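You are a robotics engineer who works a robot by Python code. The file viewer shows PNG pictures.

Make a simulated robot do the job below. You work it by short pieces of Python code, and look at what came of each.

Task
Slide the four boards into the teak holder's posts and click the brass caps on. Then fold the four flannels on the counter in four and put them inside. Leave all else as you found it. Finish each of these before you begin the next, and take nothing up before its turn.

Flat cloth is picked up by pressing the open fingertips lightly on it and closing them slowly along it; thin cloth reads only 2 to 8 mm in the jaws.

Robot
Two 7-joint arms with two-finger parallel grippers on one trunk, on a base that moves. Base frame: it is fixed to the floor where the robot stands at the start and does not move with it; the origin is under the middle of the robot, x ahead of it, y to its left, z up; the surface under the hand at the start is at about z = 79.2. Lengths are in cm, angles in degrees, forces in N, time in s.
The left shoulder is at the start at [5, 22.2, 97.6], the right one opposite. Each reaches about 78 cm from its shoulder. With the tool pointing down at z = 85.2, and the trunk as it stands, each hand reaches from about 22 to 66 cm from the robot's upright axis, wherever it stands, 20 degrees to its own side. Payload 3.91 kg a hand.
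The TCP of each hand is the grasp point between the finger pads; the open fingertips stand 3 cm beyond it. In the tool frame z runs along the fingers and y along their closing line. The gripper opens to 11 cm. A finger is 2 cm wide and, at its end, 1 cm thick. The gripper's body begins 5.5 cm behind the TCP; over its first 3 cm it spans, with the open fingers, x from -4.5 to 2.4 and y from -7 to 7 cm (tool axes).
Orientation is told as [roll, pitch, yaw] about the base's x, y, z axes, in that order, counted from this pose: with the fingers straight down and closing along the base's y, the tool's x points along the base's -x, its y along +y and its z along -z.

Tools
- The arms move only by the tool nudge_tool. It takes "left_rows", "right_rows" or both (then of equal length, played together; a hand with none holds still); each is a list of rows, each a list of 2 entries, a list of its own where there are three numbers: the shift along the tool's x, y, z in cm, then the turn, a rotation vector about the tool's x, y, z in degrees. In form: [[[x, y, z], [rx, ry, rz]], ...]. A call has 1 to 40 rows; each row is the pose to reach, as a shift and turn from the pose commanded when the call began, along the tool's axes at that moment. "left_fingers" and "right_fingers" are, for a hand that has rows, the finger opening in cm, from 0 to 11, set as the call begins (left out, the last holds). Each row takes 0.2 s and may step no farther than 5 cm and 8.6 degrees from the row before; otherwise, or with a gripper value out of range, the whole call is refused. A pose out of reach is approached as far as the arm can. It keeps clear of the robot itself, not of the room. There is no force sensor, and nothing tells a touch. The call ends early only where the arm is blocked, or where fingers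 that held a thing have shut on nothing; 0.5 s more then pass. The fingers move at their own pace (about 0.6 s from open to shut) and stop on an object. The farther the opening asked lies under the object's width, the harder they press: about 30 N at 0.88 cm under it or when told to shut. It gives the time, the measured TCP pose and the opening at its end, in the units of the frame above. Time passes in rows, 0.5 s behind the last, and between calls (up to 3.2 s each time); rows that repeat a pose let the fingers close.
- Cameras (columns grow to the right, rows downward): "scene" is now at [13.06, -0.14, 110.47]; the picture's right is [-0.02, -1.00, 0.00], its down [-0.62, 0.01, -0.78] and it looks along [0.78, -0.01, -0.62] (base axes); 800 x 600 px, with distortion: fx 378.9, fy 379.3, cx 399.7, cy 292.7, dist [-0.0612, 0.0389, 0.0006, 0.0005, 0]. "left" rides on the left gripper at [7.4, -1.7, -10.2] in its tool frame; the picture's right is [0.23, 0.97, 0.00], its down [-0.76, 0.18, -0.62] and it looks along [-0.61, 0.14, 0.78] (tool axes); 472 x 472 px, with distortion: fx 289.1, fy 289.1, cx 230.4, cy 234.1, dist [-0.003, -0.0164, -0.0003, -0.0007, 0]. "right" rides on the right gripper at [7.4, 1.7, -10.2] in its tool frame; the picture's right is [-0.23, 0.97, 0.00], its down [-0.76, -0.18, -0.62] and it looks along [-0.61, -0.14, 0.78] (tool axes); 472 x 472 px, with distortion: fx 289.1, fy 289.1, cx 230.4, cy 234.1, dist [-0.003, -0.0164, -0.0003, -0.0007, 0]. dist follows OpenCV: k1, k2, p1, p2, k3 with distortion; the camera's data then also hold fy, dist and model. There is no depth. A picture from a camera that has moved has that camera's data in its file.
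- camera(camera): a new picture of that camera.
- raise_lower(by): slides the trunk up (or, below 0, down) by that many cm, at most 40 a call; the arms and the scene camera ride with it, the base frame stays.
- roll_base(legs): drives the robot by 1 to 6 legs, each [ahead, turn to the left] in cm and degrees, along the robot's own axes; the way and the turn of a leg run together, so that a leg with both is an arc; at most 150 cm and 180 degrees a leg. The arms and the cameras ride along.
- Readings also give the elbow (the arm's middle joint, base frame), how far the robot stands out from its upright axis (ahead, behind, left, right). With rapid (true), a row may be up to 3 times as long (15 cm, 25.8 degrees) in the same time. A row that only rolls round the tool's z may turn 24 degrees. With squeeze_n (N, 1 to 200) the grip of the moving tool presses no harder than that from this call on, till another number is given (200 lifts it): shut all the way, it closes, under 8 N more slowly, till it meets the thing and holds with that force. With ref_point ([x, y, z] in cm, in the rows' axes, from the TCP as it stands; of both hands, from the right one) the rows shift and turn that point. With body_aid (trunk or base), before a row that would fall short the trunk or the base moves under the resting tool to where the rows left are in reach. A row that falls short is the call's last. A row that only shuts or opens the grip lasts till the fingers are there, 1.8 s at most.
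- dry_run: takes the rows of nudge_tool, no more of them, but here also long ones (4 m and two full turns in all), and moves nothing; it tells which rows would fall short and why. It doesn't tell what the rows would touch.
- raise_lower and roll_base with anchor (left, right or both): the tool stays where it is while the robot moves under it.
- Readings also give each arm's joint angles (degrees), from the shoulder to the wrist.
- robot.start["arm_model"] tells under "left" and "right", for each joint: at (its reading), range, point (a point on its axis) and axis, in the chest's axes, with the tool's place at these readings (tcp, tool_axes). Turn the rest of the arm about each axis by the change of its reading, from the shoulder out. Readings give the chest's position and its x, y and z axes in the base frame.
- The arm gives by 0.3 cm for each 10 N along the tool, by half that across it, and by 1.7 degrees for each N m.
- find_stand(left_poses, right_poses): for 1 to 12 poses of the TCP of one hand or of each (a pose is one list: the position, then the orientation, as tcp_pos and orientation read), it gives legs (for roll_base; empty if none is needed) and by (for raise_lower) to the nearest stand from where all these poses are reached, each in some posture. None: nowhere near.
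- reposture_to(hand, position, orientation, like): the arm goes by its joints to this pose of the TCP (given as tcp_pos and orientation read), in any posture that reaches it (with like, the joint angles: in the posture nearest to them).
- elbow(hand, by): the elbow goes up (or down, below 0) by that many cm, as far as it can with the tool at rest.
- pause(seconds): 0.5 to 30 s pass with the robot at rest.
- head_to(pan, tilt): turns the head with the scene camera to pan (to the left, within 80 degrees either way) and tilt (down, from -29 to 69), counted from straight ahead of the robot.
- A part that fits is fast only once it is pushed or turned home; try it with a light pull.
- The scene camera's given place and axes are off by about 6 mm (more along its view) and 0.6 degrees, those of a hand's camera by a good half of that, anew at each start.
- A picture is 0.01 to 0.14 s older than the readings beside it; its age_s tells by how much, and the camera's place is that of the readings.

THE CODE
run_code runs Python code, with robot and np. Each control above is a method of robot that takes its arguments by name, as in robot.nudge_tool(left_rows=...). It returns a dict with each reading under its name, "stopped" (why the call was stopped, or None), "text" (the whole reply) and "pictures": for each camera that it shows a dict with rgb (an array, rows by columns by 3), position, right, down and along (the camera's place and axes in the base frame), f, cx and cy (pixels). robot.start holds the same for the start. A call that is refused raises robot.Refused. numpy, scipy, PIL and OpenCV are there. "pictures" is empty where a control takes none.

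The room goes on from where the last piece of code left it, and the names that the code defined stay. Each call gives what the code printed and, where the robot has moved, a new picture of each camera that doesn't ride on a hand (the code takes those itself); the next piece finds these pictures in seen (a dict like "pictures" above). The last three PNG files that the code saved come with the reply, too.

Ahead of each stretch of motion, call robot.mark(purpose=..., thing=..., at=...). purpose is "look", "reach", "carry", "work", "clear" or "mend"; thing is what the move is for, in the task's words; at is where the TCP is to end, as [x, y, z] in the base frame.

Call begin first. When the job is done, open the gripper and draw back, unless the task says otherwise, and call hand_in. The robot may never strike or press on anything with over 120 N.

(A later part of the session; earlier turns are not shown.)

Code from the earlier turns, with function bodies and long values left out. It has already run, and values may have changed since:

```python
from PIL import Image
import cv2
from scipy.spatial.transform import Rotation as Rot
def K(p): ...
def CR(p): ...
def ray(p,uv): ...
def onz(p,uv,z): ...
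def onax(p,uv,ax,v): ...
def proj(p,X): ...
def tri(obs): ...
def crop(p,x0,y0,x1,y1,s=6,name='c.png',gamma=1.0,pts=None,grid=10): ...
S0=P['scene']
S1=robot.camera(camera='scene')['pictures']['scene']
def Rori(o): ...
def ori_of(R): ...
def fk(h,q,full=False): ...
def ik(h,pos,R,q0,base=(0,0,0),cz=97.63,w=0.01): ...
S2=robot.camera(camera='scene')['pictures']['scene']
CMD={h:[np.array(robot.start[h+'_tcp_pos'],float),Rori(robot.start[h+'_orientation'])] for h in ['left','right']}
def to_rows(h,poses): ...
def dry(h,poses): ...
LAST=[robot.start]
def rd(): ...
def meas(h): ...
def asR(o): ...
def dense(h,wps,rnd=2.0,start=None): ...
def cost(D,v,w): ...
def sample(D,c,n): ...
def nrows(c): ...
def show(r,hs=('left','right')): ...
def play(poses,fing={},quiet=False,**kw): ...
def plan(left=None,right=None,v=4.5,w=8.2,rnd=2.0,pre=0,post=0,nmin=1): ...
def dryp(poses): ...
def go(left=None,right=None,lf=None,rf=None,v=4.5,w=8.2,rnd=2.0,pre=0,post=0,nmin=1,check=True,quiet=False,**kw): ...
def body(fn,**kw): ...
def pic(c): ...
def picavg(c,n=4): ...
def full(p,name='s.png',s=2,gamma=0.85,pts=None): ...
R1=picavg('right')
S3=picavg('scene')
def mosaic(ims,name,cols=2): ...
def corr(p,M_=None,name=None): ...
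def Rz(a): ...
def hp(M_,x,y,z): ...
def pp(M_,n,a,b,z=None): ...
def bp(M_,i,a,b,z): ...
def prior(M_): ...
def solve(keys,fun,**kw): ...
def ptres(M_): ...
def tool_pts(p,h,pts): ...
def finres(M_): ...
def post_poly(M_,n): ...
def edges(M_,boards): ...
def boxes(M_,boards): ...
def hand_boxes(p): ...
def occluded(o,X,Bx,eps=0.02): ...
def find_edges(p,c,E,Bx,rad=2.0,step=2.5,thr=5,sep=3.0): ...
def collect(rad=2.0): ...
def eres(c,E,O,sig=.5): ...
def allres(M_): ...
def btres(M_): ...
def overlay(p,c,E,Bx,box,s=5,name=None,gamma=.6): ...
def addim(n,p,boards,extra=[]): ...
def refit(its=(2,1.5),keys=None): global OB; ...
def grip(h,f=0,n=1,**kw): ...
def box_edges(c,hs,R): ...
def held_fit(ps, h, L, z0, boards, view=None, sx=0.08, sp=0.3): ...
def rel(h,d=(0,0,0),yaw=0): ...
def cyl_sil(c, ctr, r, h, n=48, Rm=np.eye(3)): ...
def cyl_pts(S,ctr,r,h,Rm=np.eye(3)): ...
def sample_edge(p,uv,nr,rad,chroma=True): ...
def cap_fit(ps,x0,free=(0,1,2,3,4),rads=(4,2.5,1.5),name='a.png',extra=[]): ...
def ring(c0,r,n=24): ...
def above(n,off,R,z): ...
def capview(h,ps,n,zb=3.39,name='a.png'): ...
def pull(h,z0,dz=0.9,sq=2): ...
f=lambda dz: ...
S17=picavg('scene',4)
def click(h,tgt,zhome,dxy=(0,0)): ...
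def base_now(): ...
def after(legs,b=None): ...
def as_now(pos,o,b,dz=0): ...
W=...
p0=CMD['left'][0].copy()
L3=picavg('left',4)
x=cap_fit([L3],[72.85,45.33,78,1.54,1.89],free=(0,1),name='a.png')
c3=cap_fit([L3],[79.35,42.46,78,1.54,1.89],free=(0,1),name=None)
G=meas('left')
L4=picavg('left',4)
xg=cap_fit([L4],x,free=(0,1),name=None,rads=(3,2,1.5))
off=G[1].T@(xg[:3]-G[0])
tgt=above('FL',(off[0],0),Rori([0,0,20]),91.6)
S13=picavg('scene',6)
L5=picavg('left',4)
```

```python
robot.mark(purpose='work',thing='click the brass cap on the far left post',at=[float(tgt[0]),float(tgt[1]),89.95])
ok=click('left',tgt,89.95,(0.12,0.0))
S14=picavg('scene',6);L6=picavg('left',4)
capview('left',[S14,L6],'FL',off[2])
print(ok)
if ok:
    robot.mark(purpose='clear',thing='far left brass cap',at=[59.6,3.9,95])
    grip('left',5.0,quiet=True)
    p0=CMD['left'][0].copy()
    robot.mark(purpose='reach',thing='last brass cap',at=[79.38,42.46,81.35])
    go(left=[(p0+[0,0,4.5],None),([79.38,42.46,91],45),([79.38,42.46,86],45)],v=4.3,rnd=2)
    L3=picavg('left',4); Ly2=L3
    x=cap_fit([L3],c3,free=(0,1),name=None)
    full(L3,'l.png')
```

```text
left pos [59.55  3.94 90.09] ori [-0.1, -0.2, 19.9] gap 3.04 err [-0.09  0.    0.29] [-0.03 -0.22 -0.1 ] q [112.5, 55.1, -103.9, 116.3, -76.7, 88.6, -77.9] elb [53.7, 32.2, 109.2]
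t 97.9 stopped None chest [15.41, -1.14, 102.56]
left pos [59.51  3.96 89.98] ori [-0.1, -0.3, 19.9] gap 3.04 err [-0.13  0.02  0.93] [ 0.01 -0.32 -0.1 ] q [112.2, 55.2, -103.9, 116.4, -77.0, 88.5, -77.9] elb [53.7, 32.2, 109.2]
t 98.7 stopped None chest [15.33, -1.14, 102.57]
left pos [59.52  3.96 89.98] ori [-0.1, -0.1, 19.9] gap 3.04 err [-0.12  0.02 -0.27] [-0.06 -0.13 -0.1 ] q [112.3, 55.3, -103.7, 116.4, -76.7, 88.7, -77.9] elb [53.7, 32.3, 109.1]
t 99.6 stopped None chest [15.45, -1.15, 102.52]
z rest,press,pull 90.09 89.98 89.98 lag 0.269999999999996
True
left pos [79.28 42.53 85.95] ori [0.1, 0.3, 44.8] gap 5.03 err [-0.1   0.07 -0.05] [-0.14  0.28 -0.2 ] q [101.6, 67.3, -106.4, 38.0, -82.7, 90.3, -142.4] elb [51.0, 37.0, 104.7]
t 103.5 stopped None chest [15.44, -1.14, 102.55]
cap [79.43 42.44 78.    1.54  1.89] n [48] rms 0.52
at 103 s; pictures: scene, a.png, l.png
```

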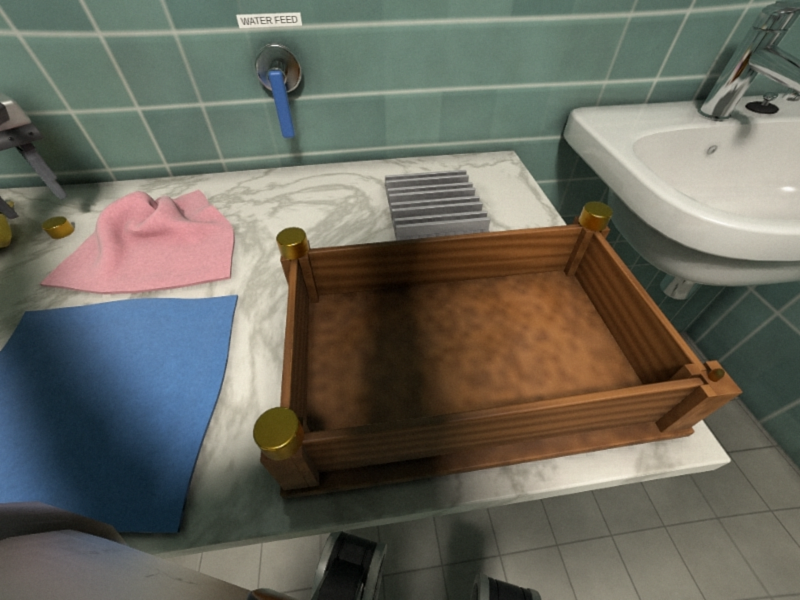

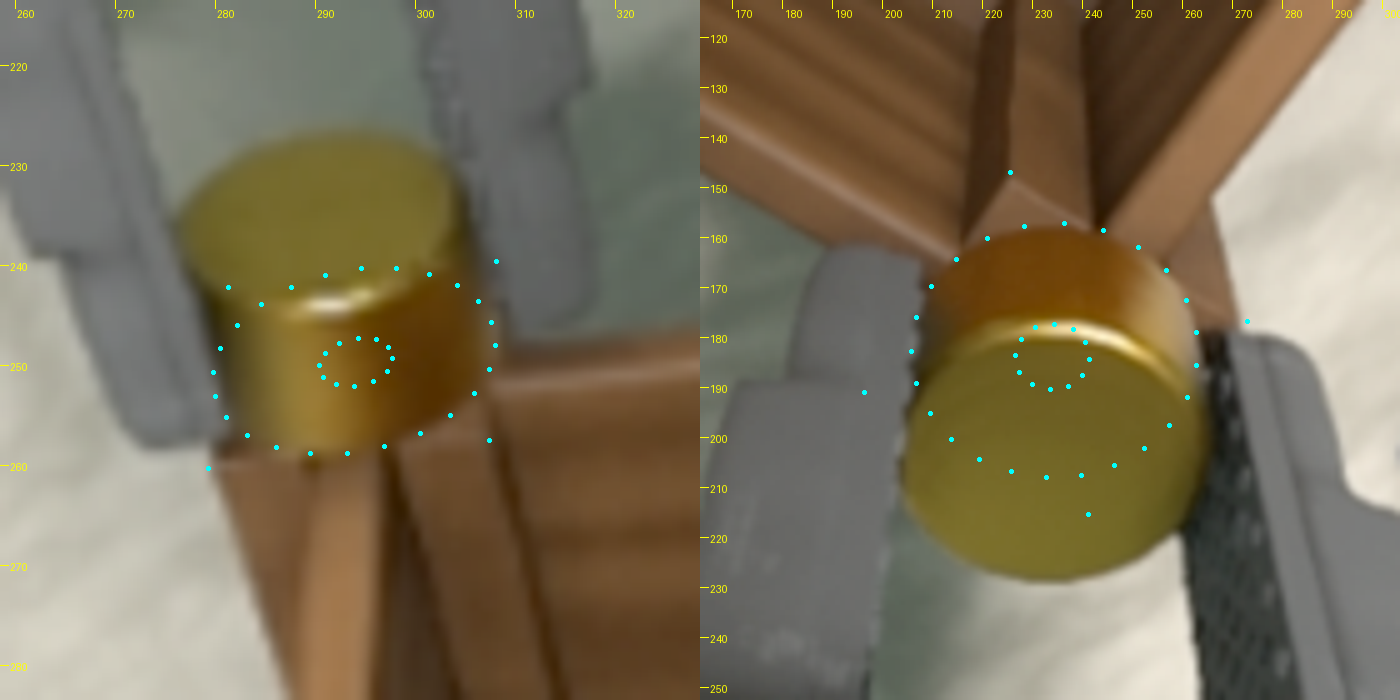

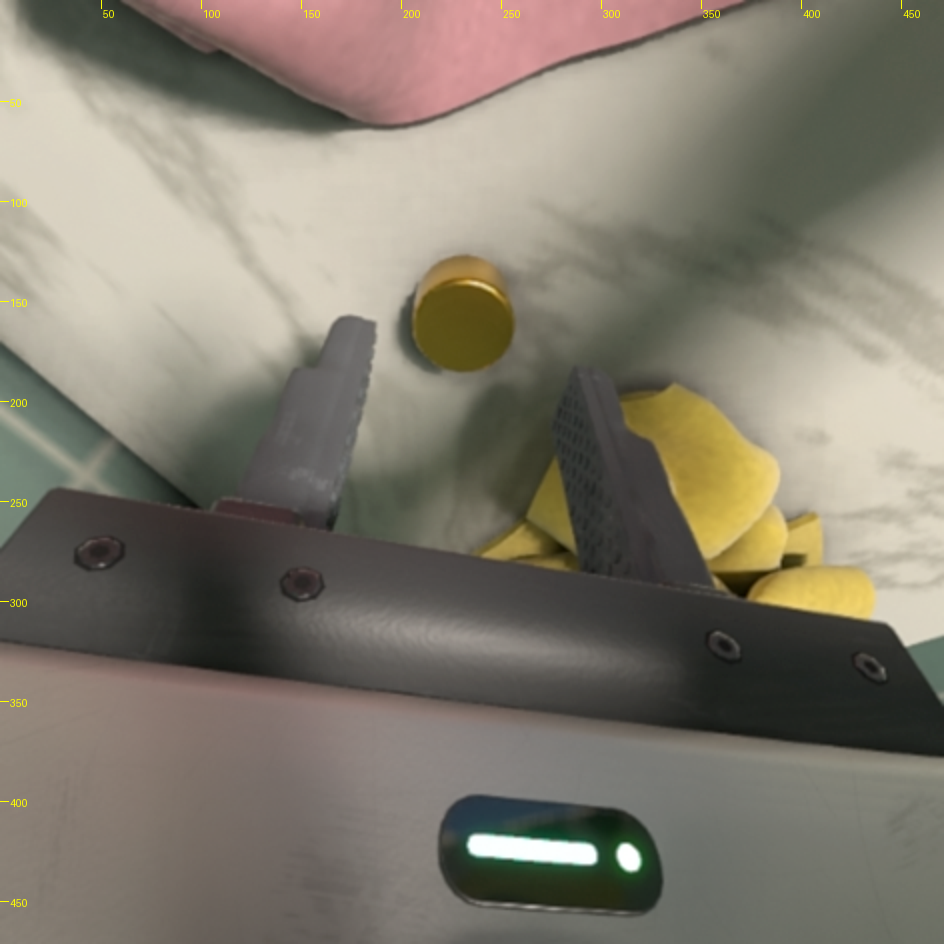

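```python
go(left=[([79.47,42.40,81.42],45)],v=2)
grip('left',0)
G=meas('left')
L4=picavg('left',4)
xg=cap_fit([L4],x,free=(0,1),name=None,rads=(3,2,1.5)); off=G[1].T@(xg[:3]-G[0]); print('cap in tool',off)
tgt=above('NR',(off[0],0),Rori([0,0,-30]),91.6)
robot.mark(purpose='carry',thing='brass cap to the near right post',at=[float(tgt[0]),float(tgt[1]),90.0])
go(left=[([78,41,91],None),([61,5,95],5),(tgt+[3,5,2.6],-26),(tgt+[0,0,1.8],-30),(tgt,None)],v=4.5,rnd=2.5)
S13=picavg('scene',6);L5=picavg('left',4)
capview('left',[S13,L5],'NR',off[2])
print(meas('left')[0]-tgt)
```

```text
left pos [79.44 42.43 81.3 ] ori [0.1, 0.3, 44.8] gap 5.03 err [-0.03  0.03 -0.12] [-0.14  0.28 -0.2 ] q [94.0, 66.9, -105.8, 37.4, -79.3, 84.2, -142.7] elb [51.3, 36.8, 103.0]
t 104.4 stopped None chest [15.45, -1.15, 102.55]
left pos [79.45 42.43 81.31] ori [0.0, 0.2, 44.8] gap 3.08 err [-0.02  0.03 -0.11] [-0.14  0.14 -0.2 ] q [94.1, 66.9, -105.8, 37.4, -79.3, 84.2, -142.7] elb [51.3, 36.8, 103.0]
t 105.4 stopped None chest [15.45, -1.15, 102.55]
cap [79.48 42.4  78.    1.54  1.89] n [28] rms 0.62
cap in tool [-0.02 -0.04  3.31]
left pos [ 38.46 -31.02  91.8 ] ori [-0.4, -0.3, -30.1] gap 3.08 err [-0.14 -0.    0.2 ] [-0.5  -0.06 -0.1 ] q [109.7, -19.8, -93.1, 71.2, -69.5, 86.5, -97.5] elb [47.8, -3.6, 111.7]
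t 110.5 stopped None chest [15.43, -1.15, 102.54]
[-0.14 -0.    0.2 ]
at 110 s; pictures: scene, a.png
```

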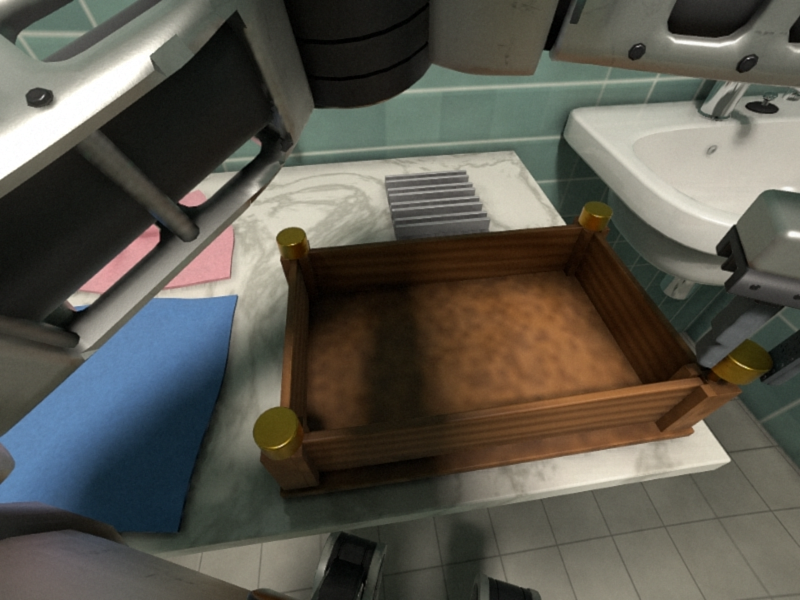

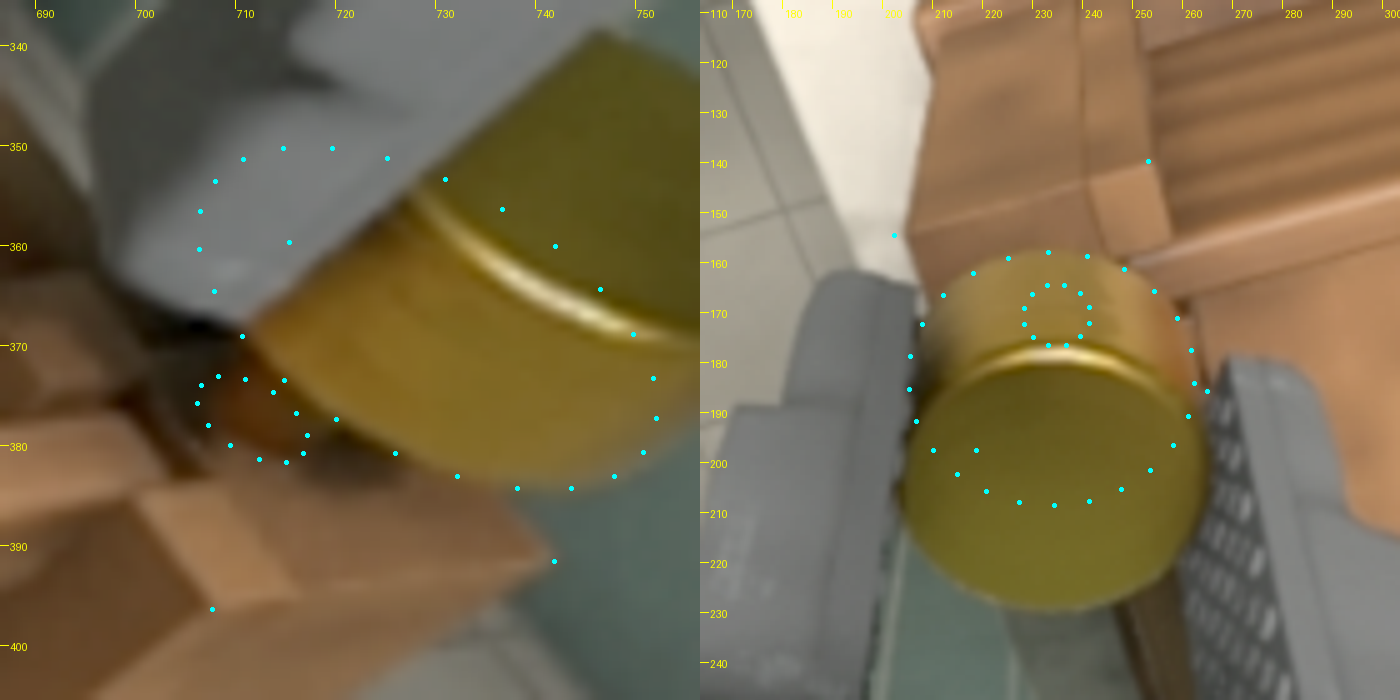

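```python
robot.mark(purpose='work',thing='click the brass cap on the near right post',at=[float(tgt[0]),float(tgt[1]),89.95])
ok=click('left',tgt,89.93,(0.16,0.05))
S14=picavg('scene',6);L6=picavg('left',4)
capview('left',[S14,L6],'NR',off[2])
print(ok)
```

```text
left pos [ 38.63 -30.94  90.03] ori [-0.4, -0.2, -30.0] gap 3.08 err [-0.13  0.03  0.25] [-0.45  0.03 -0.  ] q [108.0, -19.6, -94.8, 72.2, -70.7, 84.7, -97.0] elb [48.1, -3.6, 110.8]
t 111.7 stopped None chest [15.44, -1.14, 102.54]
left pos [ 38.59 -30.93  89.9 ] ori [-0.4, -0.2, -30.1] gap 3.08 err [-0.17  0.04  0.87] [-0.45  0.03 -0.1 ] q [107.7, -19.7, -94.9, 72.2, -70.9, 84.6, -97.1] elb [48.1, -3.6, 110.7]
t 112.4 stopped None chest [15.38, -1.08, 102.56]
left pos [ 38.59 -30.94  89.89] ori [-0.3, -0.1, -30.1] gap 3.08 err [-0.17  0.03 -0.28] [-0.31  0.06 -0.1 ] q [107.8, -19.6, -94.8, 72.4, -70.8, 84.7, -97.0] elb [48.1, -3.6, 110.7]
t 113.4 stopped None chest [15.45, -1.19, 102.51]
z rest,press,pull 90.03 89.9 89.89 lag 0.28000000000000114
True
at 113 s; pictures: scene, a.png
```

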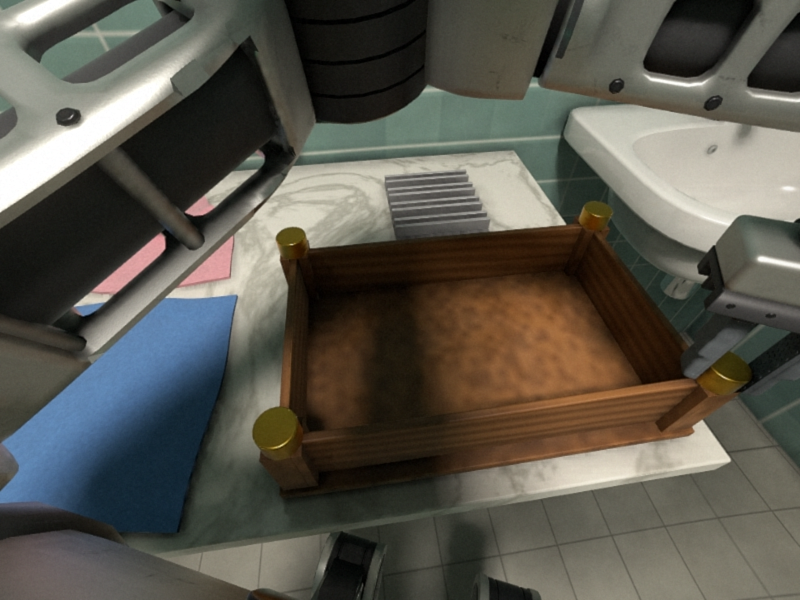

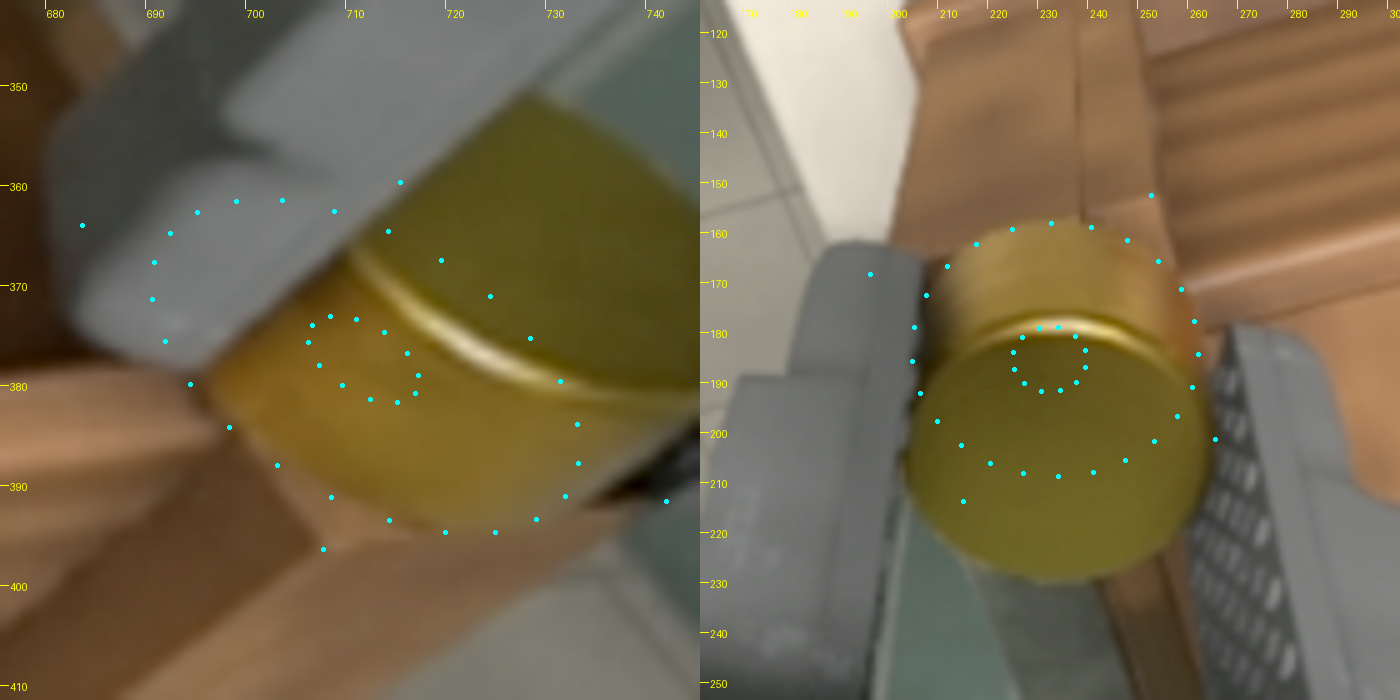

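```python
ZC=78.0
c=corr(S2); print('bath foot',[onz(c,uv,0) for uv in [(119,250),(110,330),(102,405)]],'right wall',[onz(c,uv,0) for uv in [(690,150),(760,280)]])
c=corr(S1); print('bath foot',[onz(c,uv,0) for uv in [(215,486),(300,408),(360,358)]])
print('ledge edge',tri([(corr(S1),(213,265.5)),(corr(S0),(0,0))][:1]*1+[(corr(S1),(213,265.5))])[0] if 0 else '')
for z in (45,50,55,60): print(z,onz(corr(S1),(125,426),z),onz(corr(S1),(303,311),z),onz(corr(S17),(109,372),z),onz(corr(S17),(0,484),z))
c=corr(S17)
for n,uv in dict(b_nl=(120,345),b_nr=(325.5,407.5),b_fr=(401,243.5),b_fl=(244.5,213.5),s_nr=(88,338),s_fr=(212,209),p_nl=(256,197),p_nr=(397.5,227),p_fr=(384,150)).items(): print(n,onz(c,uv,78.25))
c=corr(S1)
for n,uv in dict(s_fl=(312,183),s_nl=(199,228),cnt=(189,230)).items(): print(n,onz(c,uv,78.2))
c=corr(S3); print('wheels',onz(c,(470,482),8),onz(c,(268,552),8),onz(c,(320,532),8))
c=corr(R1); print([onz(c,uv,8) for uv in [(90,95),(35,112),(78,60),(0,122)]])
def topview(p,x0=30,x1=96,y0=-38,y1=74,z=78.2,s=10,name='t.png',gamma=.85,pts=None):
    from PIL import ImageDraw
    c=corr(p); X,Y=np.meshgrid(x1-(np.arange(int((x1-x0)*s))+.5)/s,y1-(np.arange(int((y1-y0)*s))+.5)/s,indexing='ij')
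    Pw=np.stack([X,Y,np.full_like(X,z)],-1).reshape(-1,3); pc=(Pw-c['position'])@CR(c).T
    x=pc[:,0]/pc[:,2];y=pc[:,1]/pc[:,2];r2=x*x+y*y;k1,k2,p1,p2,k3=p['dist'];f=1+k1*r2+k2*r2*r2
    u=(x*f+2*p1*x*y+p2*(r2+2*x*x))*p['f']+p['cx'];v=(y*f+p1*(r2+2*y*y)+2*p2*x*y)*p['fy']+p['cy']
    bad=(pc[:,2]<1)|(r2>2.6);u[bad]=-10
    a=cv2.remap((255*(p['rgb']/255.)**gamma).astype(np.uint8),u.reshape(X.shape).astype(np.float32),v.reshape(X.shape).astype(np.float32),cv2.INTER_CUBIC)
    im=Image.fromarray(a);d=ImageDraw.Draw(im)
    for x in range(int(np.ceil(x0/5))*5,int(x1)+1,5):
        V=(x1-x)*s; d.text((2,V-5),str(x),fill=(255,0,0))
        for y in range(int(np.ceil(y0/5))*5,int(y1)+1,5):
            U=(y1-y)*s; d.line([U-3,V,U+3,V],fill=(255,0,0)); d.line([U,V-3,U,V+3],fill=(255,0,0))
    for y in range(int(np.ceil(y0/5))*5,int(y1)+1,5): d.text(((y1-y)*s-6,2),str(y),fill=(255,0,0))
    if pts is not None:
        for q in pts:
            U=(y1-q[1])*s;V=(x1-q[0])*s; d.ellipse([U-3,V-3,U+3,V+3],fill=(0,255,255))
    if name: im.save(name)
    return im
topview(S17,30,96,0,74,s=16)
```

```text
bath foot [array([81.51, 79.43,  0.  ]), array([54.25, 79.52,  0.  ]), array([32.41, 79.51,  0.  ])] right wall [array([  87.02, -121.92,    0.  ]), array([  34.97, -119.72,    0.  ])]
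bath foot [array([16.53, 78.58,  0.  ]), array([49.54, 79.49, -0.  ]), array([78.98, 78.57,  0.  ])]
ledge edge 
45 [ 9.41 73.49 45.  ] [53.99 71.89 45.  ] [43.99 72.36 45.  ] [21.68 73.4  45.  ]
50 [ 9.49 68.31 50.  ] [50.67 66.84 50.  ] [42.32 67.31 50.  ] [21.63 68.27 50.  ]
55 [ 9.57 63.14 55.  ] [47.35 61.79 55.  ] [40.66 62.26 55.  ] [21.58 63.14 55.  ]
60 [ 9.65 57.97 60.  ] [44.03 56.73 60.  ] [39.  57.2 60. ] [21.53 58.01 60.  ]
b_nl [36.22 40.2  78.25]
b_nr [35.36 14.08 78.25]
b_fr [61.66 13.07 78.25]
b_fl [62.57 39.21 78.25]
s_nr [36.06 44.65 78.25]
s_fr [62.38 45.13 78.25]
p_nl [67.2  39.76 78.25]
p_nr [65.24 14.56 78.25]
p_fr [88.   23.4  78.25]
s_fl [61.54 69.72 78.2 ]
s_nl [35.46 70.73 78.2 ]
cnt [33.97 71.51 78.2 ]
wheels [ 25.2 -23.9   8. ] [25.2  24.96  8.  ] [25.61 13.14  8.  ]
[array([ -0.68, -20.62,   8.  ]), array([-22.68, -20.97,   8.  ]), array([  0.97, -10.23,   8.  ]), array([-37.47, -20.85,   8.  ])]
at 113 s; pictures: t.png
```

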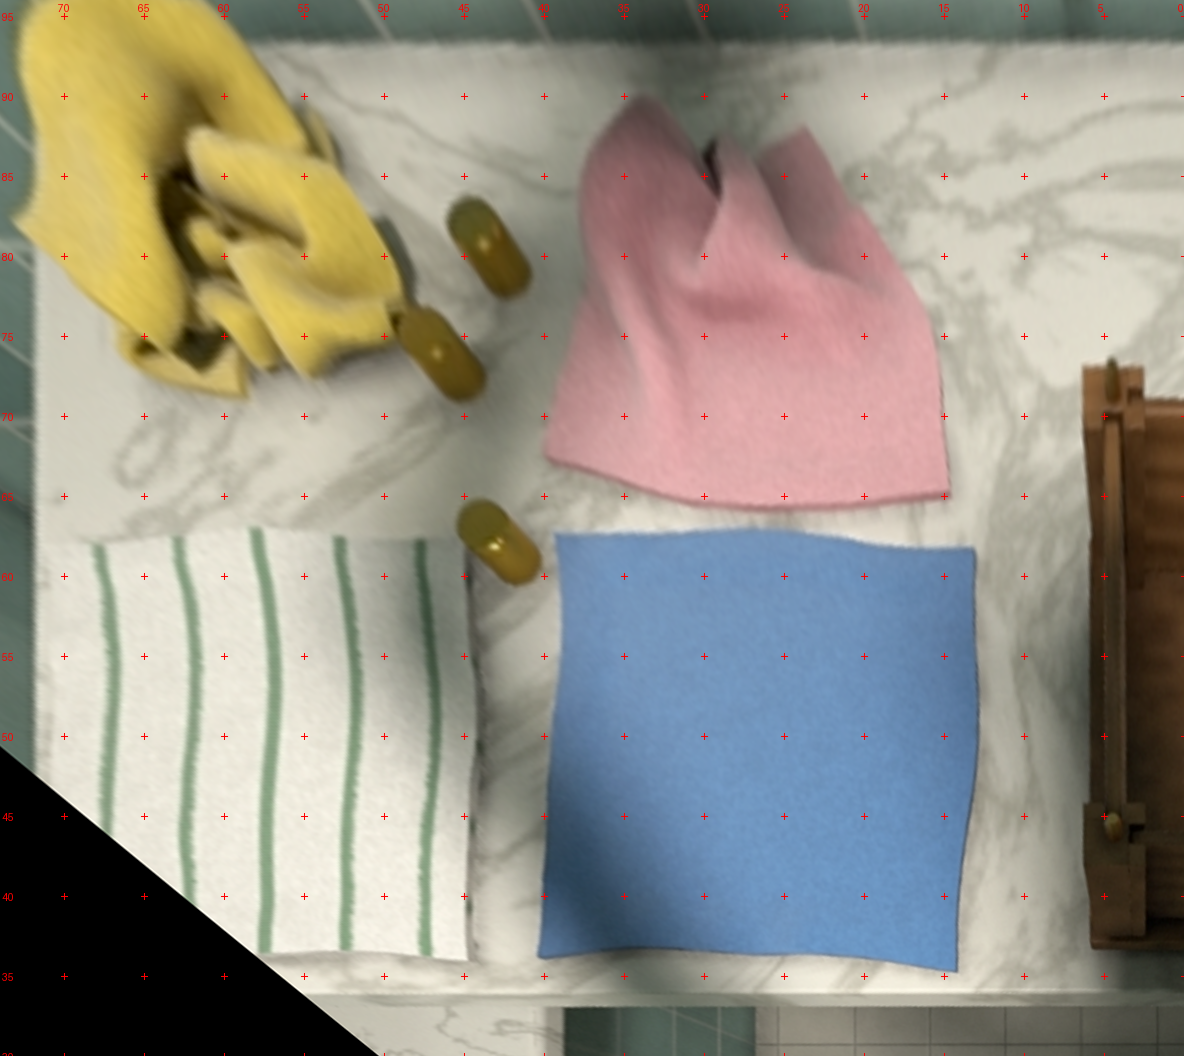

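```python
def relpose(x,y,z,yaw):
    b=base_now(); return Rz(b[2])@[x,y,0]+np.array([b[0],b[1],z]), Rori([0,0,yaw+b[2]])
robot.mark(purpose='clear',thing='near right brass cap',at=[float(v) for v in relpose(46,20,100,60)[0]])
grip('left',5.0,quiet=True)
p0=CMD['left'][0].copy()
go(left=[(p0+[0,0,6],None),relpose(46,20,100,60)],right=[(CMD['right'][0],None),relpose(46,-24,100,-90)],rnd=3)
S18=picavg('scene',4)
robot.mark(purpose='look',thing='floor room behind the robot',at=[float(v) for v in CMD['left'][0]])
r=robot.head_to(pan=-80,tilt=25); LAST[0]=r
full(S18,'s.png')
```

```text
left pos [ 65.59  -0.43 100.1 ] ori [-0.1, 0.3, 37.3] gap 4.98 err [-0.01  0.04  0.1 ] [-0.26  0.18  0.01] q [120.3, 40.8, -102.2, 90.1, -67.0, 97.8, -71.5] elb [54.7, 26.0, 114.3]
right pos [ 48.63 -41.04 100.06] ori [-0.1, -0.1, -112.5] gap 4.96 err [0.01 0.02 0.06] [-0.05  0.13  0.21] q [120.3, 45.7, -102.2, 90.1, -69.1, 99.9, -46.4] elb [21.6, -49.5, 113.5]
t 116.9 stopped None chest [15.44, -1.16, 102.66]
at 119 s; pictures: scene, s.png
```

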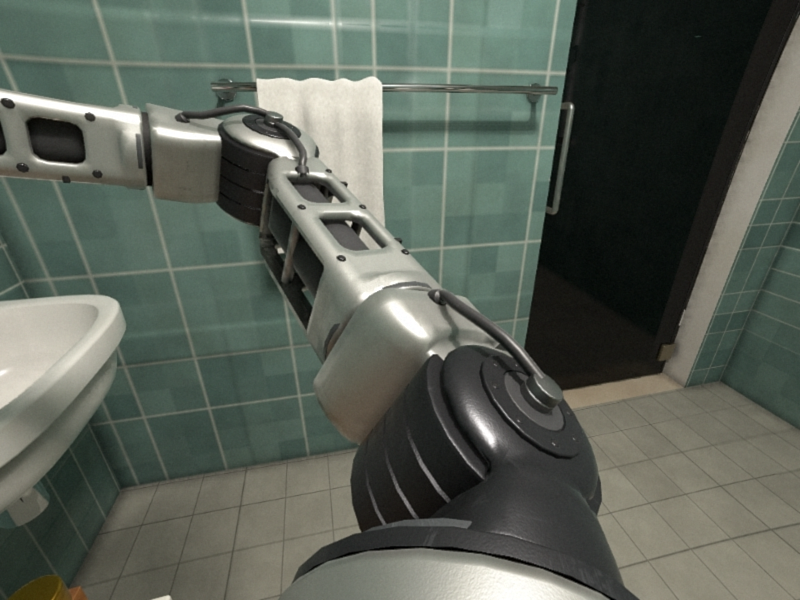

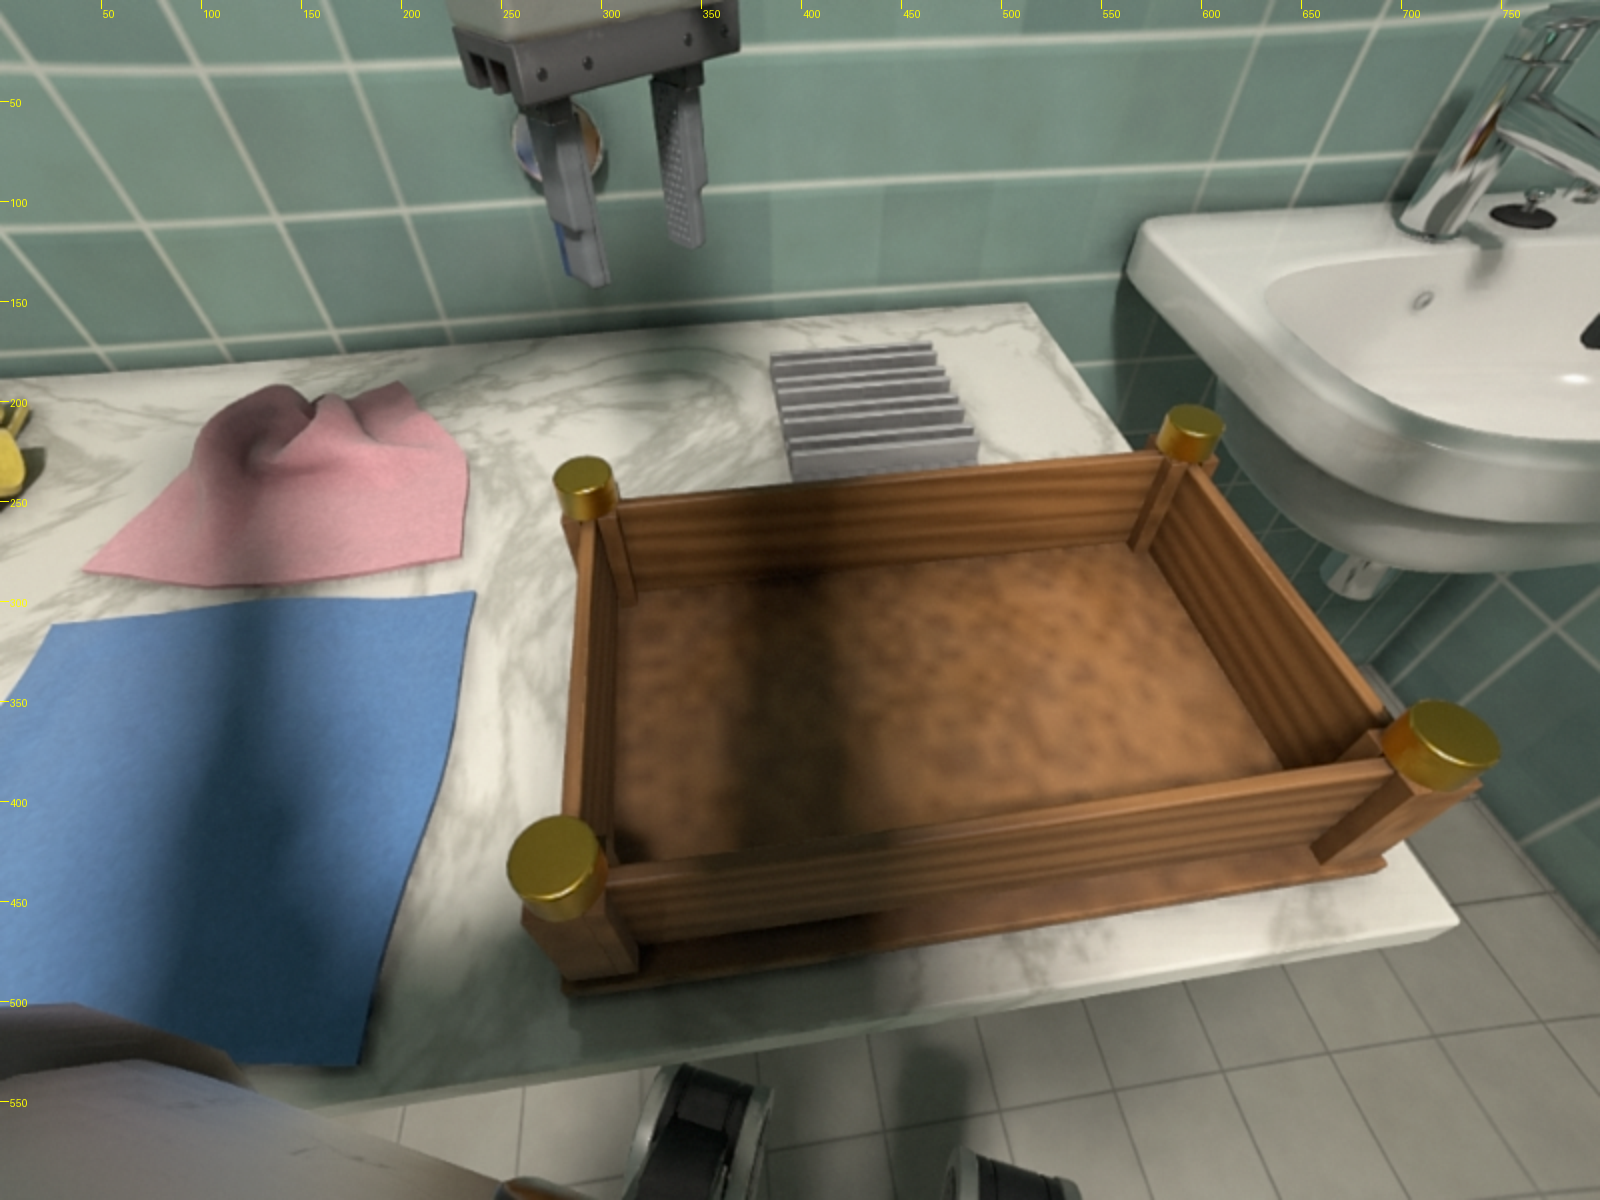

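```python
print(after([[-8,-55],[-32,0],[0,77.7]]))
robot.mark(purpose='reach',thing='blue flannel',at=[51,56,100])
r=robot.head_to(pan=-8,tilt=48); LAST[0]=r
body('roll_base',legs=[[-7,-55],[-32,0],[0,77.7]])
print(base_now())
S19=picavg('scene',4); topview(S19,30,96,0,74,s=16)
```

```text
[ 3.7  36.03 -0.01]
left pos [ 50.48  54.96 100.06] ori [-0.2, 0.2, 59.6] gap 4.98 err [-0.05  0.05  0.08] [-0.22  0.01 -0.09] q [120.3, 40.9, -102.1, 90.4, -67.1, 97.8, -71.4] elb [30.4, 75.3, 114.3]
right pos [ 50.29  10.96 100.1 ] ori [0.0, 0.0, -90.2] gap 4.96 err [ 0.   -0.    0.06] [-0.1   0.    0.21] q [120.2, 45.9, -102.0, 90.2, -69.1, 99.9, -46.2] elb [28.5, -7.1, 113.4]
t 128.8 stopped None chest [4.46, 35.21, 102.66]
[4.46, 35.07, -0.1] [1.0, -0.0061, 0.0] [52.0, 29.0, 47.0, 49.0]
[ 4.46 35.21 -0.35]
at 129 s; pictures: scene, t.png
```

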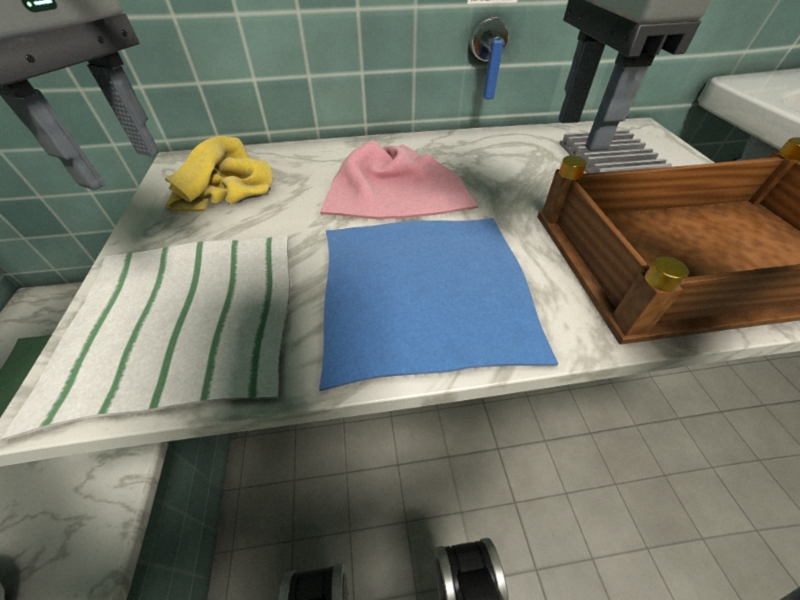

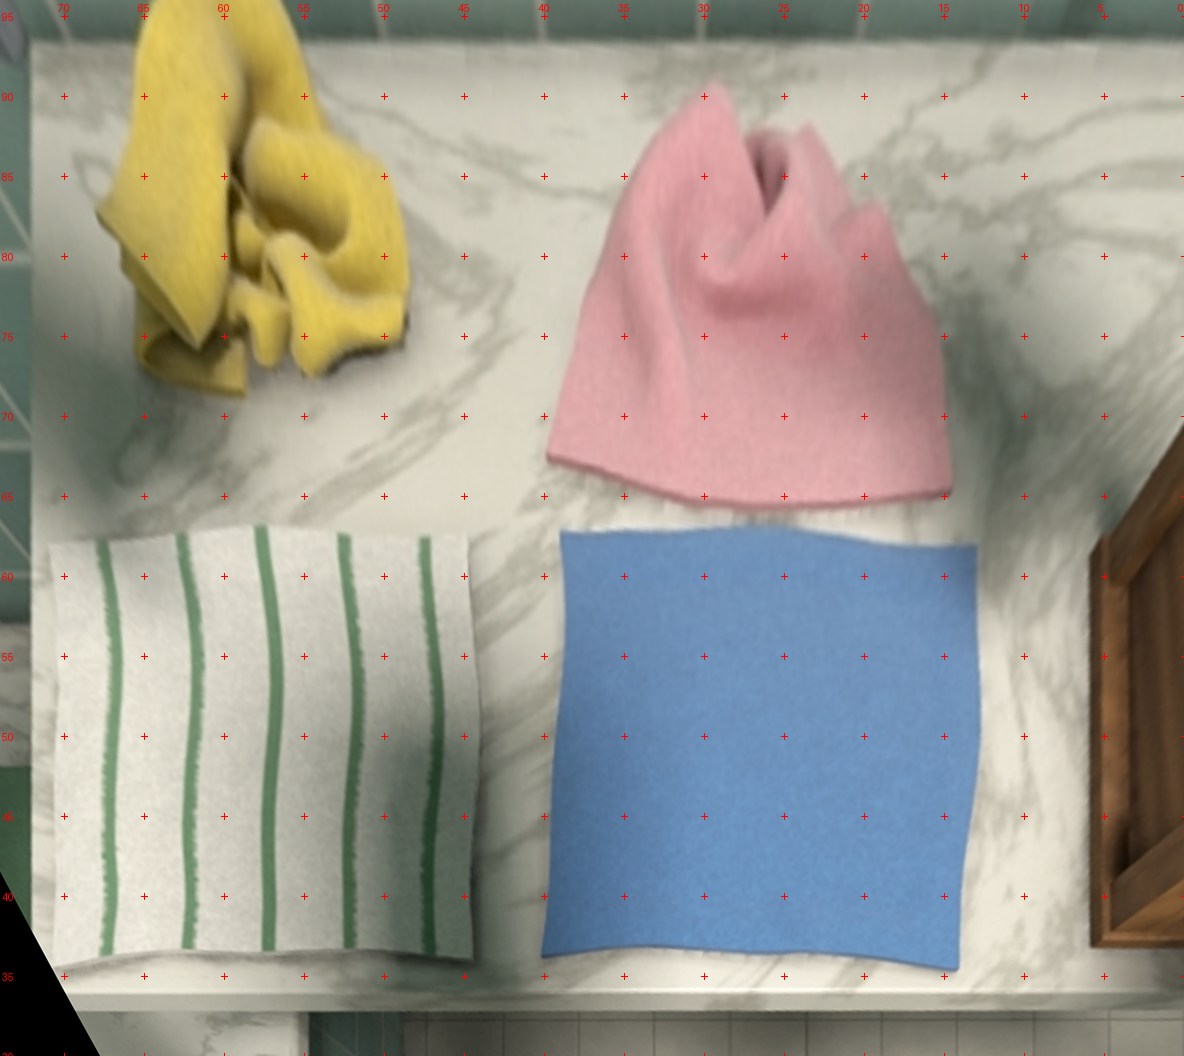

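```python
def TP(tip,yaw,d=(1,0),a=0):
    d=np.array([d[0],d[1],0.]);d/=np.linalg.norm(d)
    R=Rot.from_rotvec(np.cross([0,0,1],d)*a,degrees=True).as_matrix()@Rori([0,0,yaw])
    return np.array(tip,float)-3*R[:,2],R
def dry2(L,R,dz=0,b=None):
    b=base_now() if b is None else b
    return robot.dry_run(left_rows=to_rows('left',[as_now(p,o,b,dz) for p,o in L]),right_rows=to_rows('right',[as_now(p,o,b,dz) for p,o in R]))['text']
def foldpath(y,yaw,a): 
    return [TP([60,y,90],yaw),TP([60.5,y,78.2],yaw),TP([55,y,84],yaw,(-1,0),a*.3),TP([48,y,86],yaw,(-1,0),a*.6),TP([40,y,80],yaw,(-1,0),a),TP([38,y,86],yaw,(-1,0),a*.5)]
for dz in(0,9):
  for a in (0,25,35):
    print(dz,a,dry2(foldpath(37.3,90,a),foldpath(14.8,-90,a),dz))
```

```text
0 0 every row is in reach
0 25 right hand would fall short: row 5 (row 5: joint 4 at its end (1 is at the shoulder); short by 0.4 cm and 0.0 degrees; another posture of the arm reaches the last pose; with body_aid the robot looks for a place from which the rows are in reach)
0 35 right hand would fall short: row 5, 6 (row 5: joint 4 at its end (1 is at the shoulder); short by 3.2 cm and 4.0 degrees; another posture of the arm reaches the last pose; with body_aid the robot looks for a place from which the rows are in reach)
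9 0 every row is in reach
9 25 every row is in reach
9 35 every row is in reach
at 129 s; pictures: scene
```

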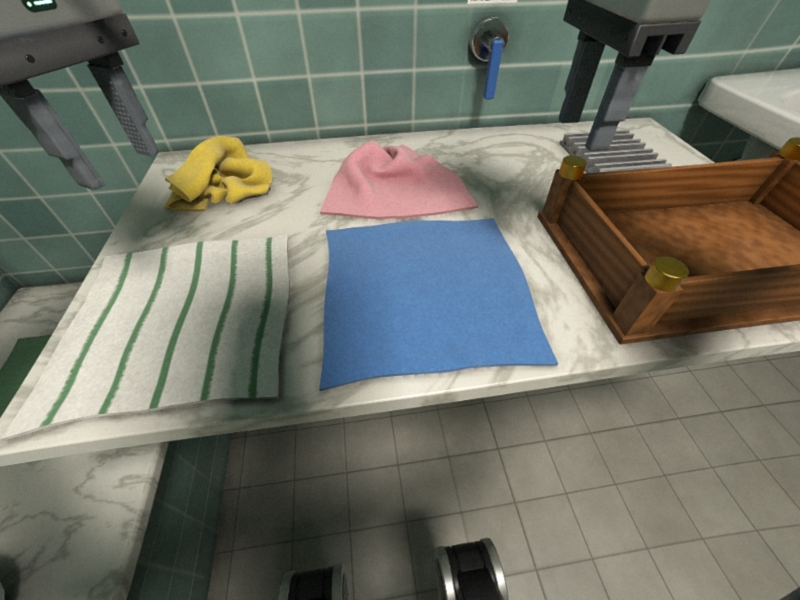

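```python
for sep in (21,20,19):
    print(sep,dry2(foldpath(14.8+sep,90,35),foldpath(14.8,-90,35),9))
robot.mark(purpose='reach',thing='blue flannel, far corners',at=[60.3,37.2,81.1])
body('raise_lower',by=9,anchor='both')
go(left=[TP([60.6,37.3,85],90),TP([60.6,37.2,80.5],90)],right=[TP([59.7,14.8,85],-90),TP([59.7,14.8,80.5],-90)],lf=4,rf=4,rnd=3)
La=picavg('left',3);Ra=picavg('right',3);Sa=picavg('scene',3)
def tipring(h,z=None):
    P_,R=meas(h);g=rd()[h+'_finger_gap']
    pts=np.array([P_+R@[a,s*(g/2+t),3] for s in(1,-1) for a in(1,-1) for t in(0,1)])
    if z is not None: pts[:,2]=z
    return pts
def handview(hs,z=78.2,name='h.png',s=2):
    ims=[]
    for h in hs:
        p=picavg(h,3); ims.append(crop(p,0,0,472,320,s,None,.85,pts=proj(corr(p),tipring(h,z)),grid=50))
    mosaic(ims,name,len(ims))
handview(['left','right'])
```

```text
21 every row is in reach
20 every row is in reach
19 every row is in reach
left pos [50.46 55.02 99.95] ori [-0.1, 0.2, 59.6] gap 4.98 err [-0.05  0.05  0.08] [-0.22  0.01 -0.09] q [112.7, 43.6, -106.6, 97.5, -73.8, 87.2, -68.9] elb [31.0, 76.4, 119.7]
right pos [ 50.28  11.   100.  ] ori [0.0, 0.0, -90.2] gap 4.96 err [ 0.   -0.    0.06] [-0.1   0.    0.21] q [112.1, 49.0, -105.8, 97.3, -75.6, 89.4, -43.9] elb [28.8, -8.3, 118.8]
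t 130.6 stopped None chest [4.47, 35.23, 111.38]
[4.46, 35.07, -0.1] [1.0, -0.0058, -0.0001] [52.0, 29.0, 48.0, 50.0]
left pos [60.54 37.15 83.73] ori [0.0, 0.5, 89.9] gap 3.98 err [-0.06 -0.05  0.23] [-0.5  0.  -0.1] q [87.9, 0.2, -109.4, 45.8, -77.3, 74.4, -45.6] elb [39.3, 55.5, 109.9]
right pos [59.71 14.82 83.61] ori [-0.1, -0.1, -89.6] gap 3.98 err [0.01 0.02 0.11] [-0.1  0.1  0.4] q [90.0, 28.6, -109.1, 66.3, -82.1, 72.6, -54.3] elb [36.3, 0.2, 111.0]
t 132.7 stopped None chest [4.47, 35.24, 111.68]
at 133 s; pictures: scene, h.png
```

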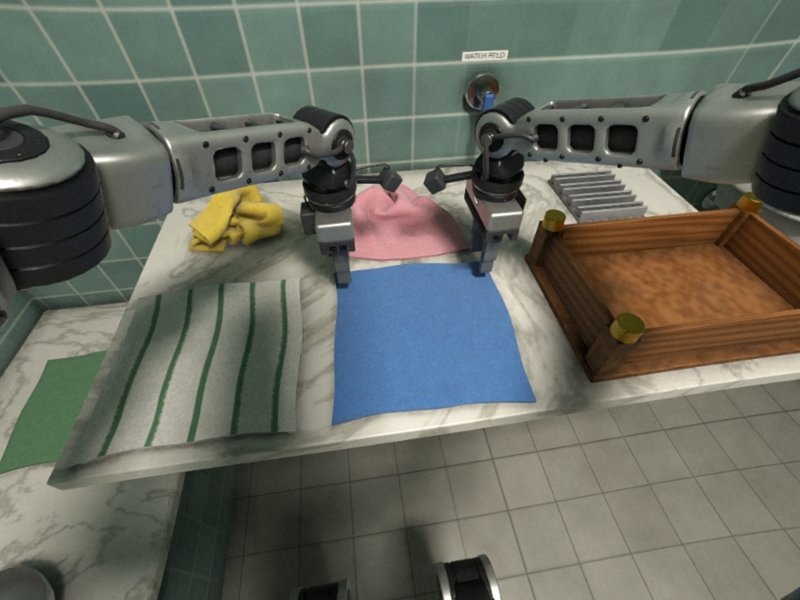

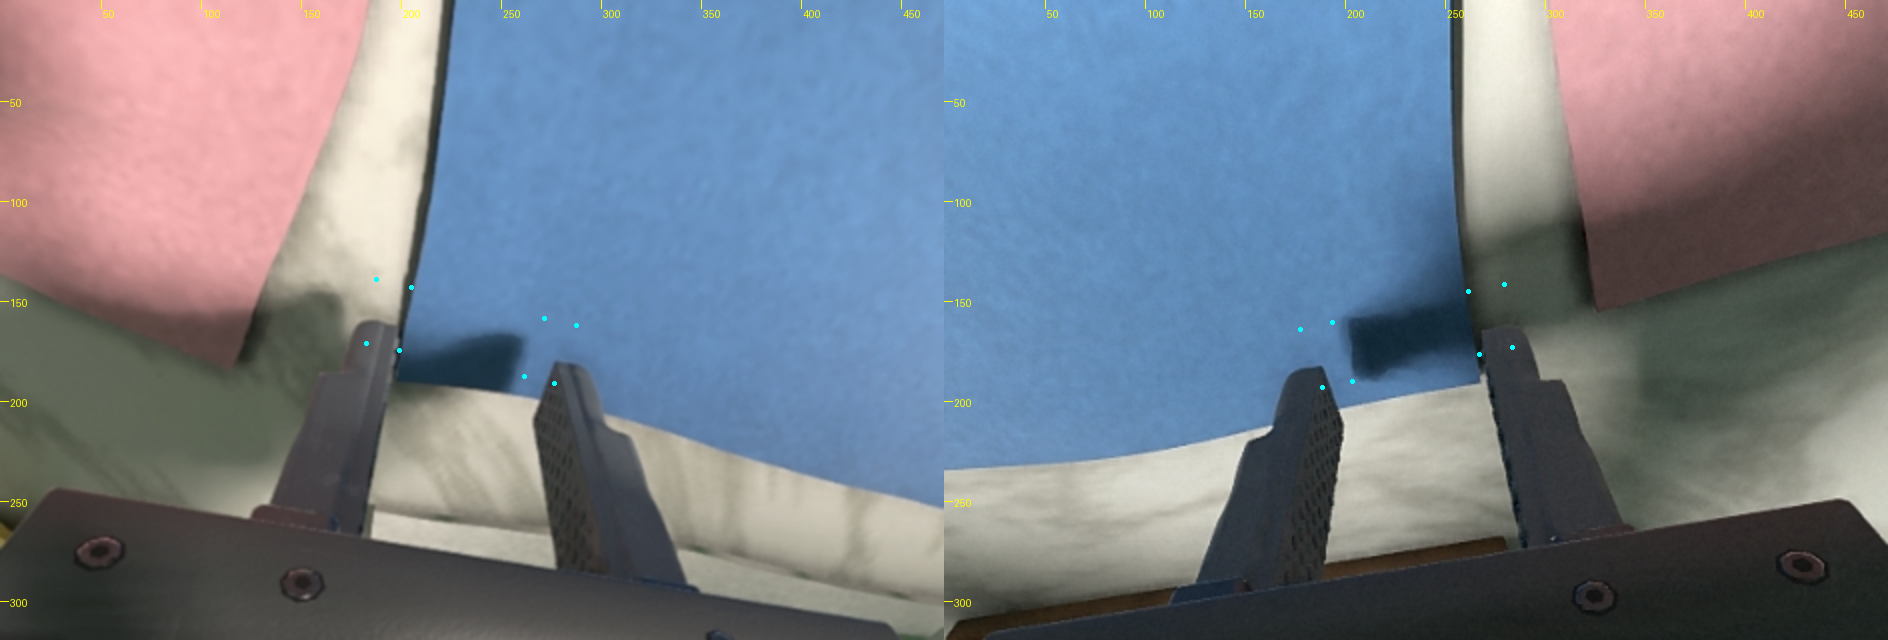

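```python
go(left=[TP([59.9,37.1,77.95],90)],right=[TP([59.0,14.9,78.0],-90)],v=1.2)
play({h:[tuple(CMD[h])] for h in CMD},{'left':0,'right':0},squeeze_n=7)
handview(['left','right'])
```

```text
left pos [59.88 37.03 81.38] ori [-0.2, 0.6, 90.0] gap 3.98 err [-0.02 -0.07  0.43] [-0.6 -0.2  0. ] q [85.6, 0.3, -110.3, 46.5, -78.6, 71.8, -44.5] elb [39.2, 55.5, 108.7]
right pos [59.04 14.94 81.39] ori [0.2, 0.0, -89.7] gap 3.96 err [0.04 0.04 0.39] [ 0.  -0.2  0.3] q [87.7, 28.9, -109.8, 67.2, -83.6, 69.9, -53.1] elb [36.2, 0.1, 110.0]
t 133.6 stopped None chest [4.4, 35.25, 111.71]
left pos [59.83 36.96 81.44] ori [0.0, 0.6, 90.1] gap 1.19 err [-0.07 -0.14  0.49] [-0.6 -0.   0.1] q [85.6, 0.2, -110.2, 46.5, -78.5, 72.0, -44.4] elb [39.2, 55.5, 108.7]
right pos [59.01 15.   81.41] ori [0.1, 0.1, -89.8] gap 0.51 err [0.01 0.1  0.41] [ 0.1 -0.1  0.2] q [87.7, 28.9, -109.6, 67.2, -83.6, 70.0, -53.0] elb [36.2, 0.1, 109.9]
t 137.2 stopped None chest [4.39, 35.25, 111.69]
at 137 s; pictures: scene, h.png
```

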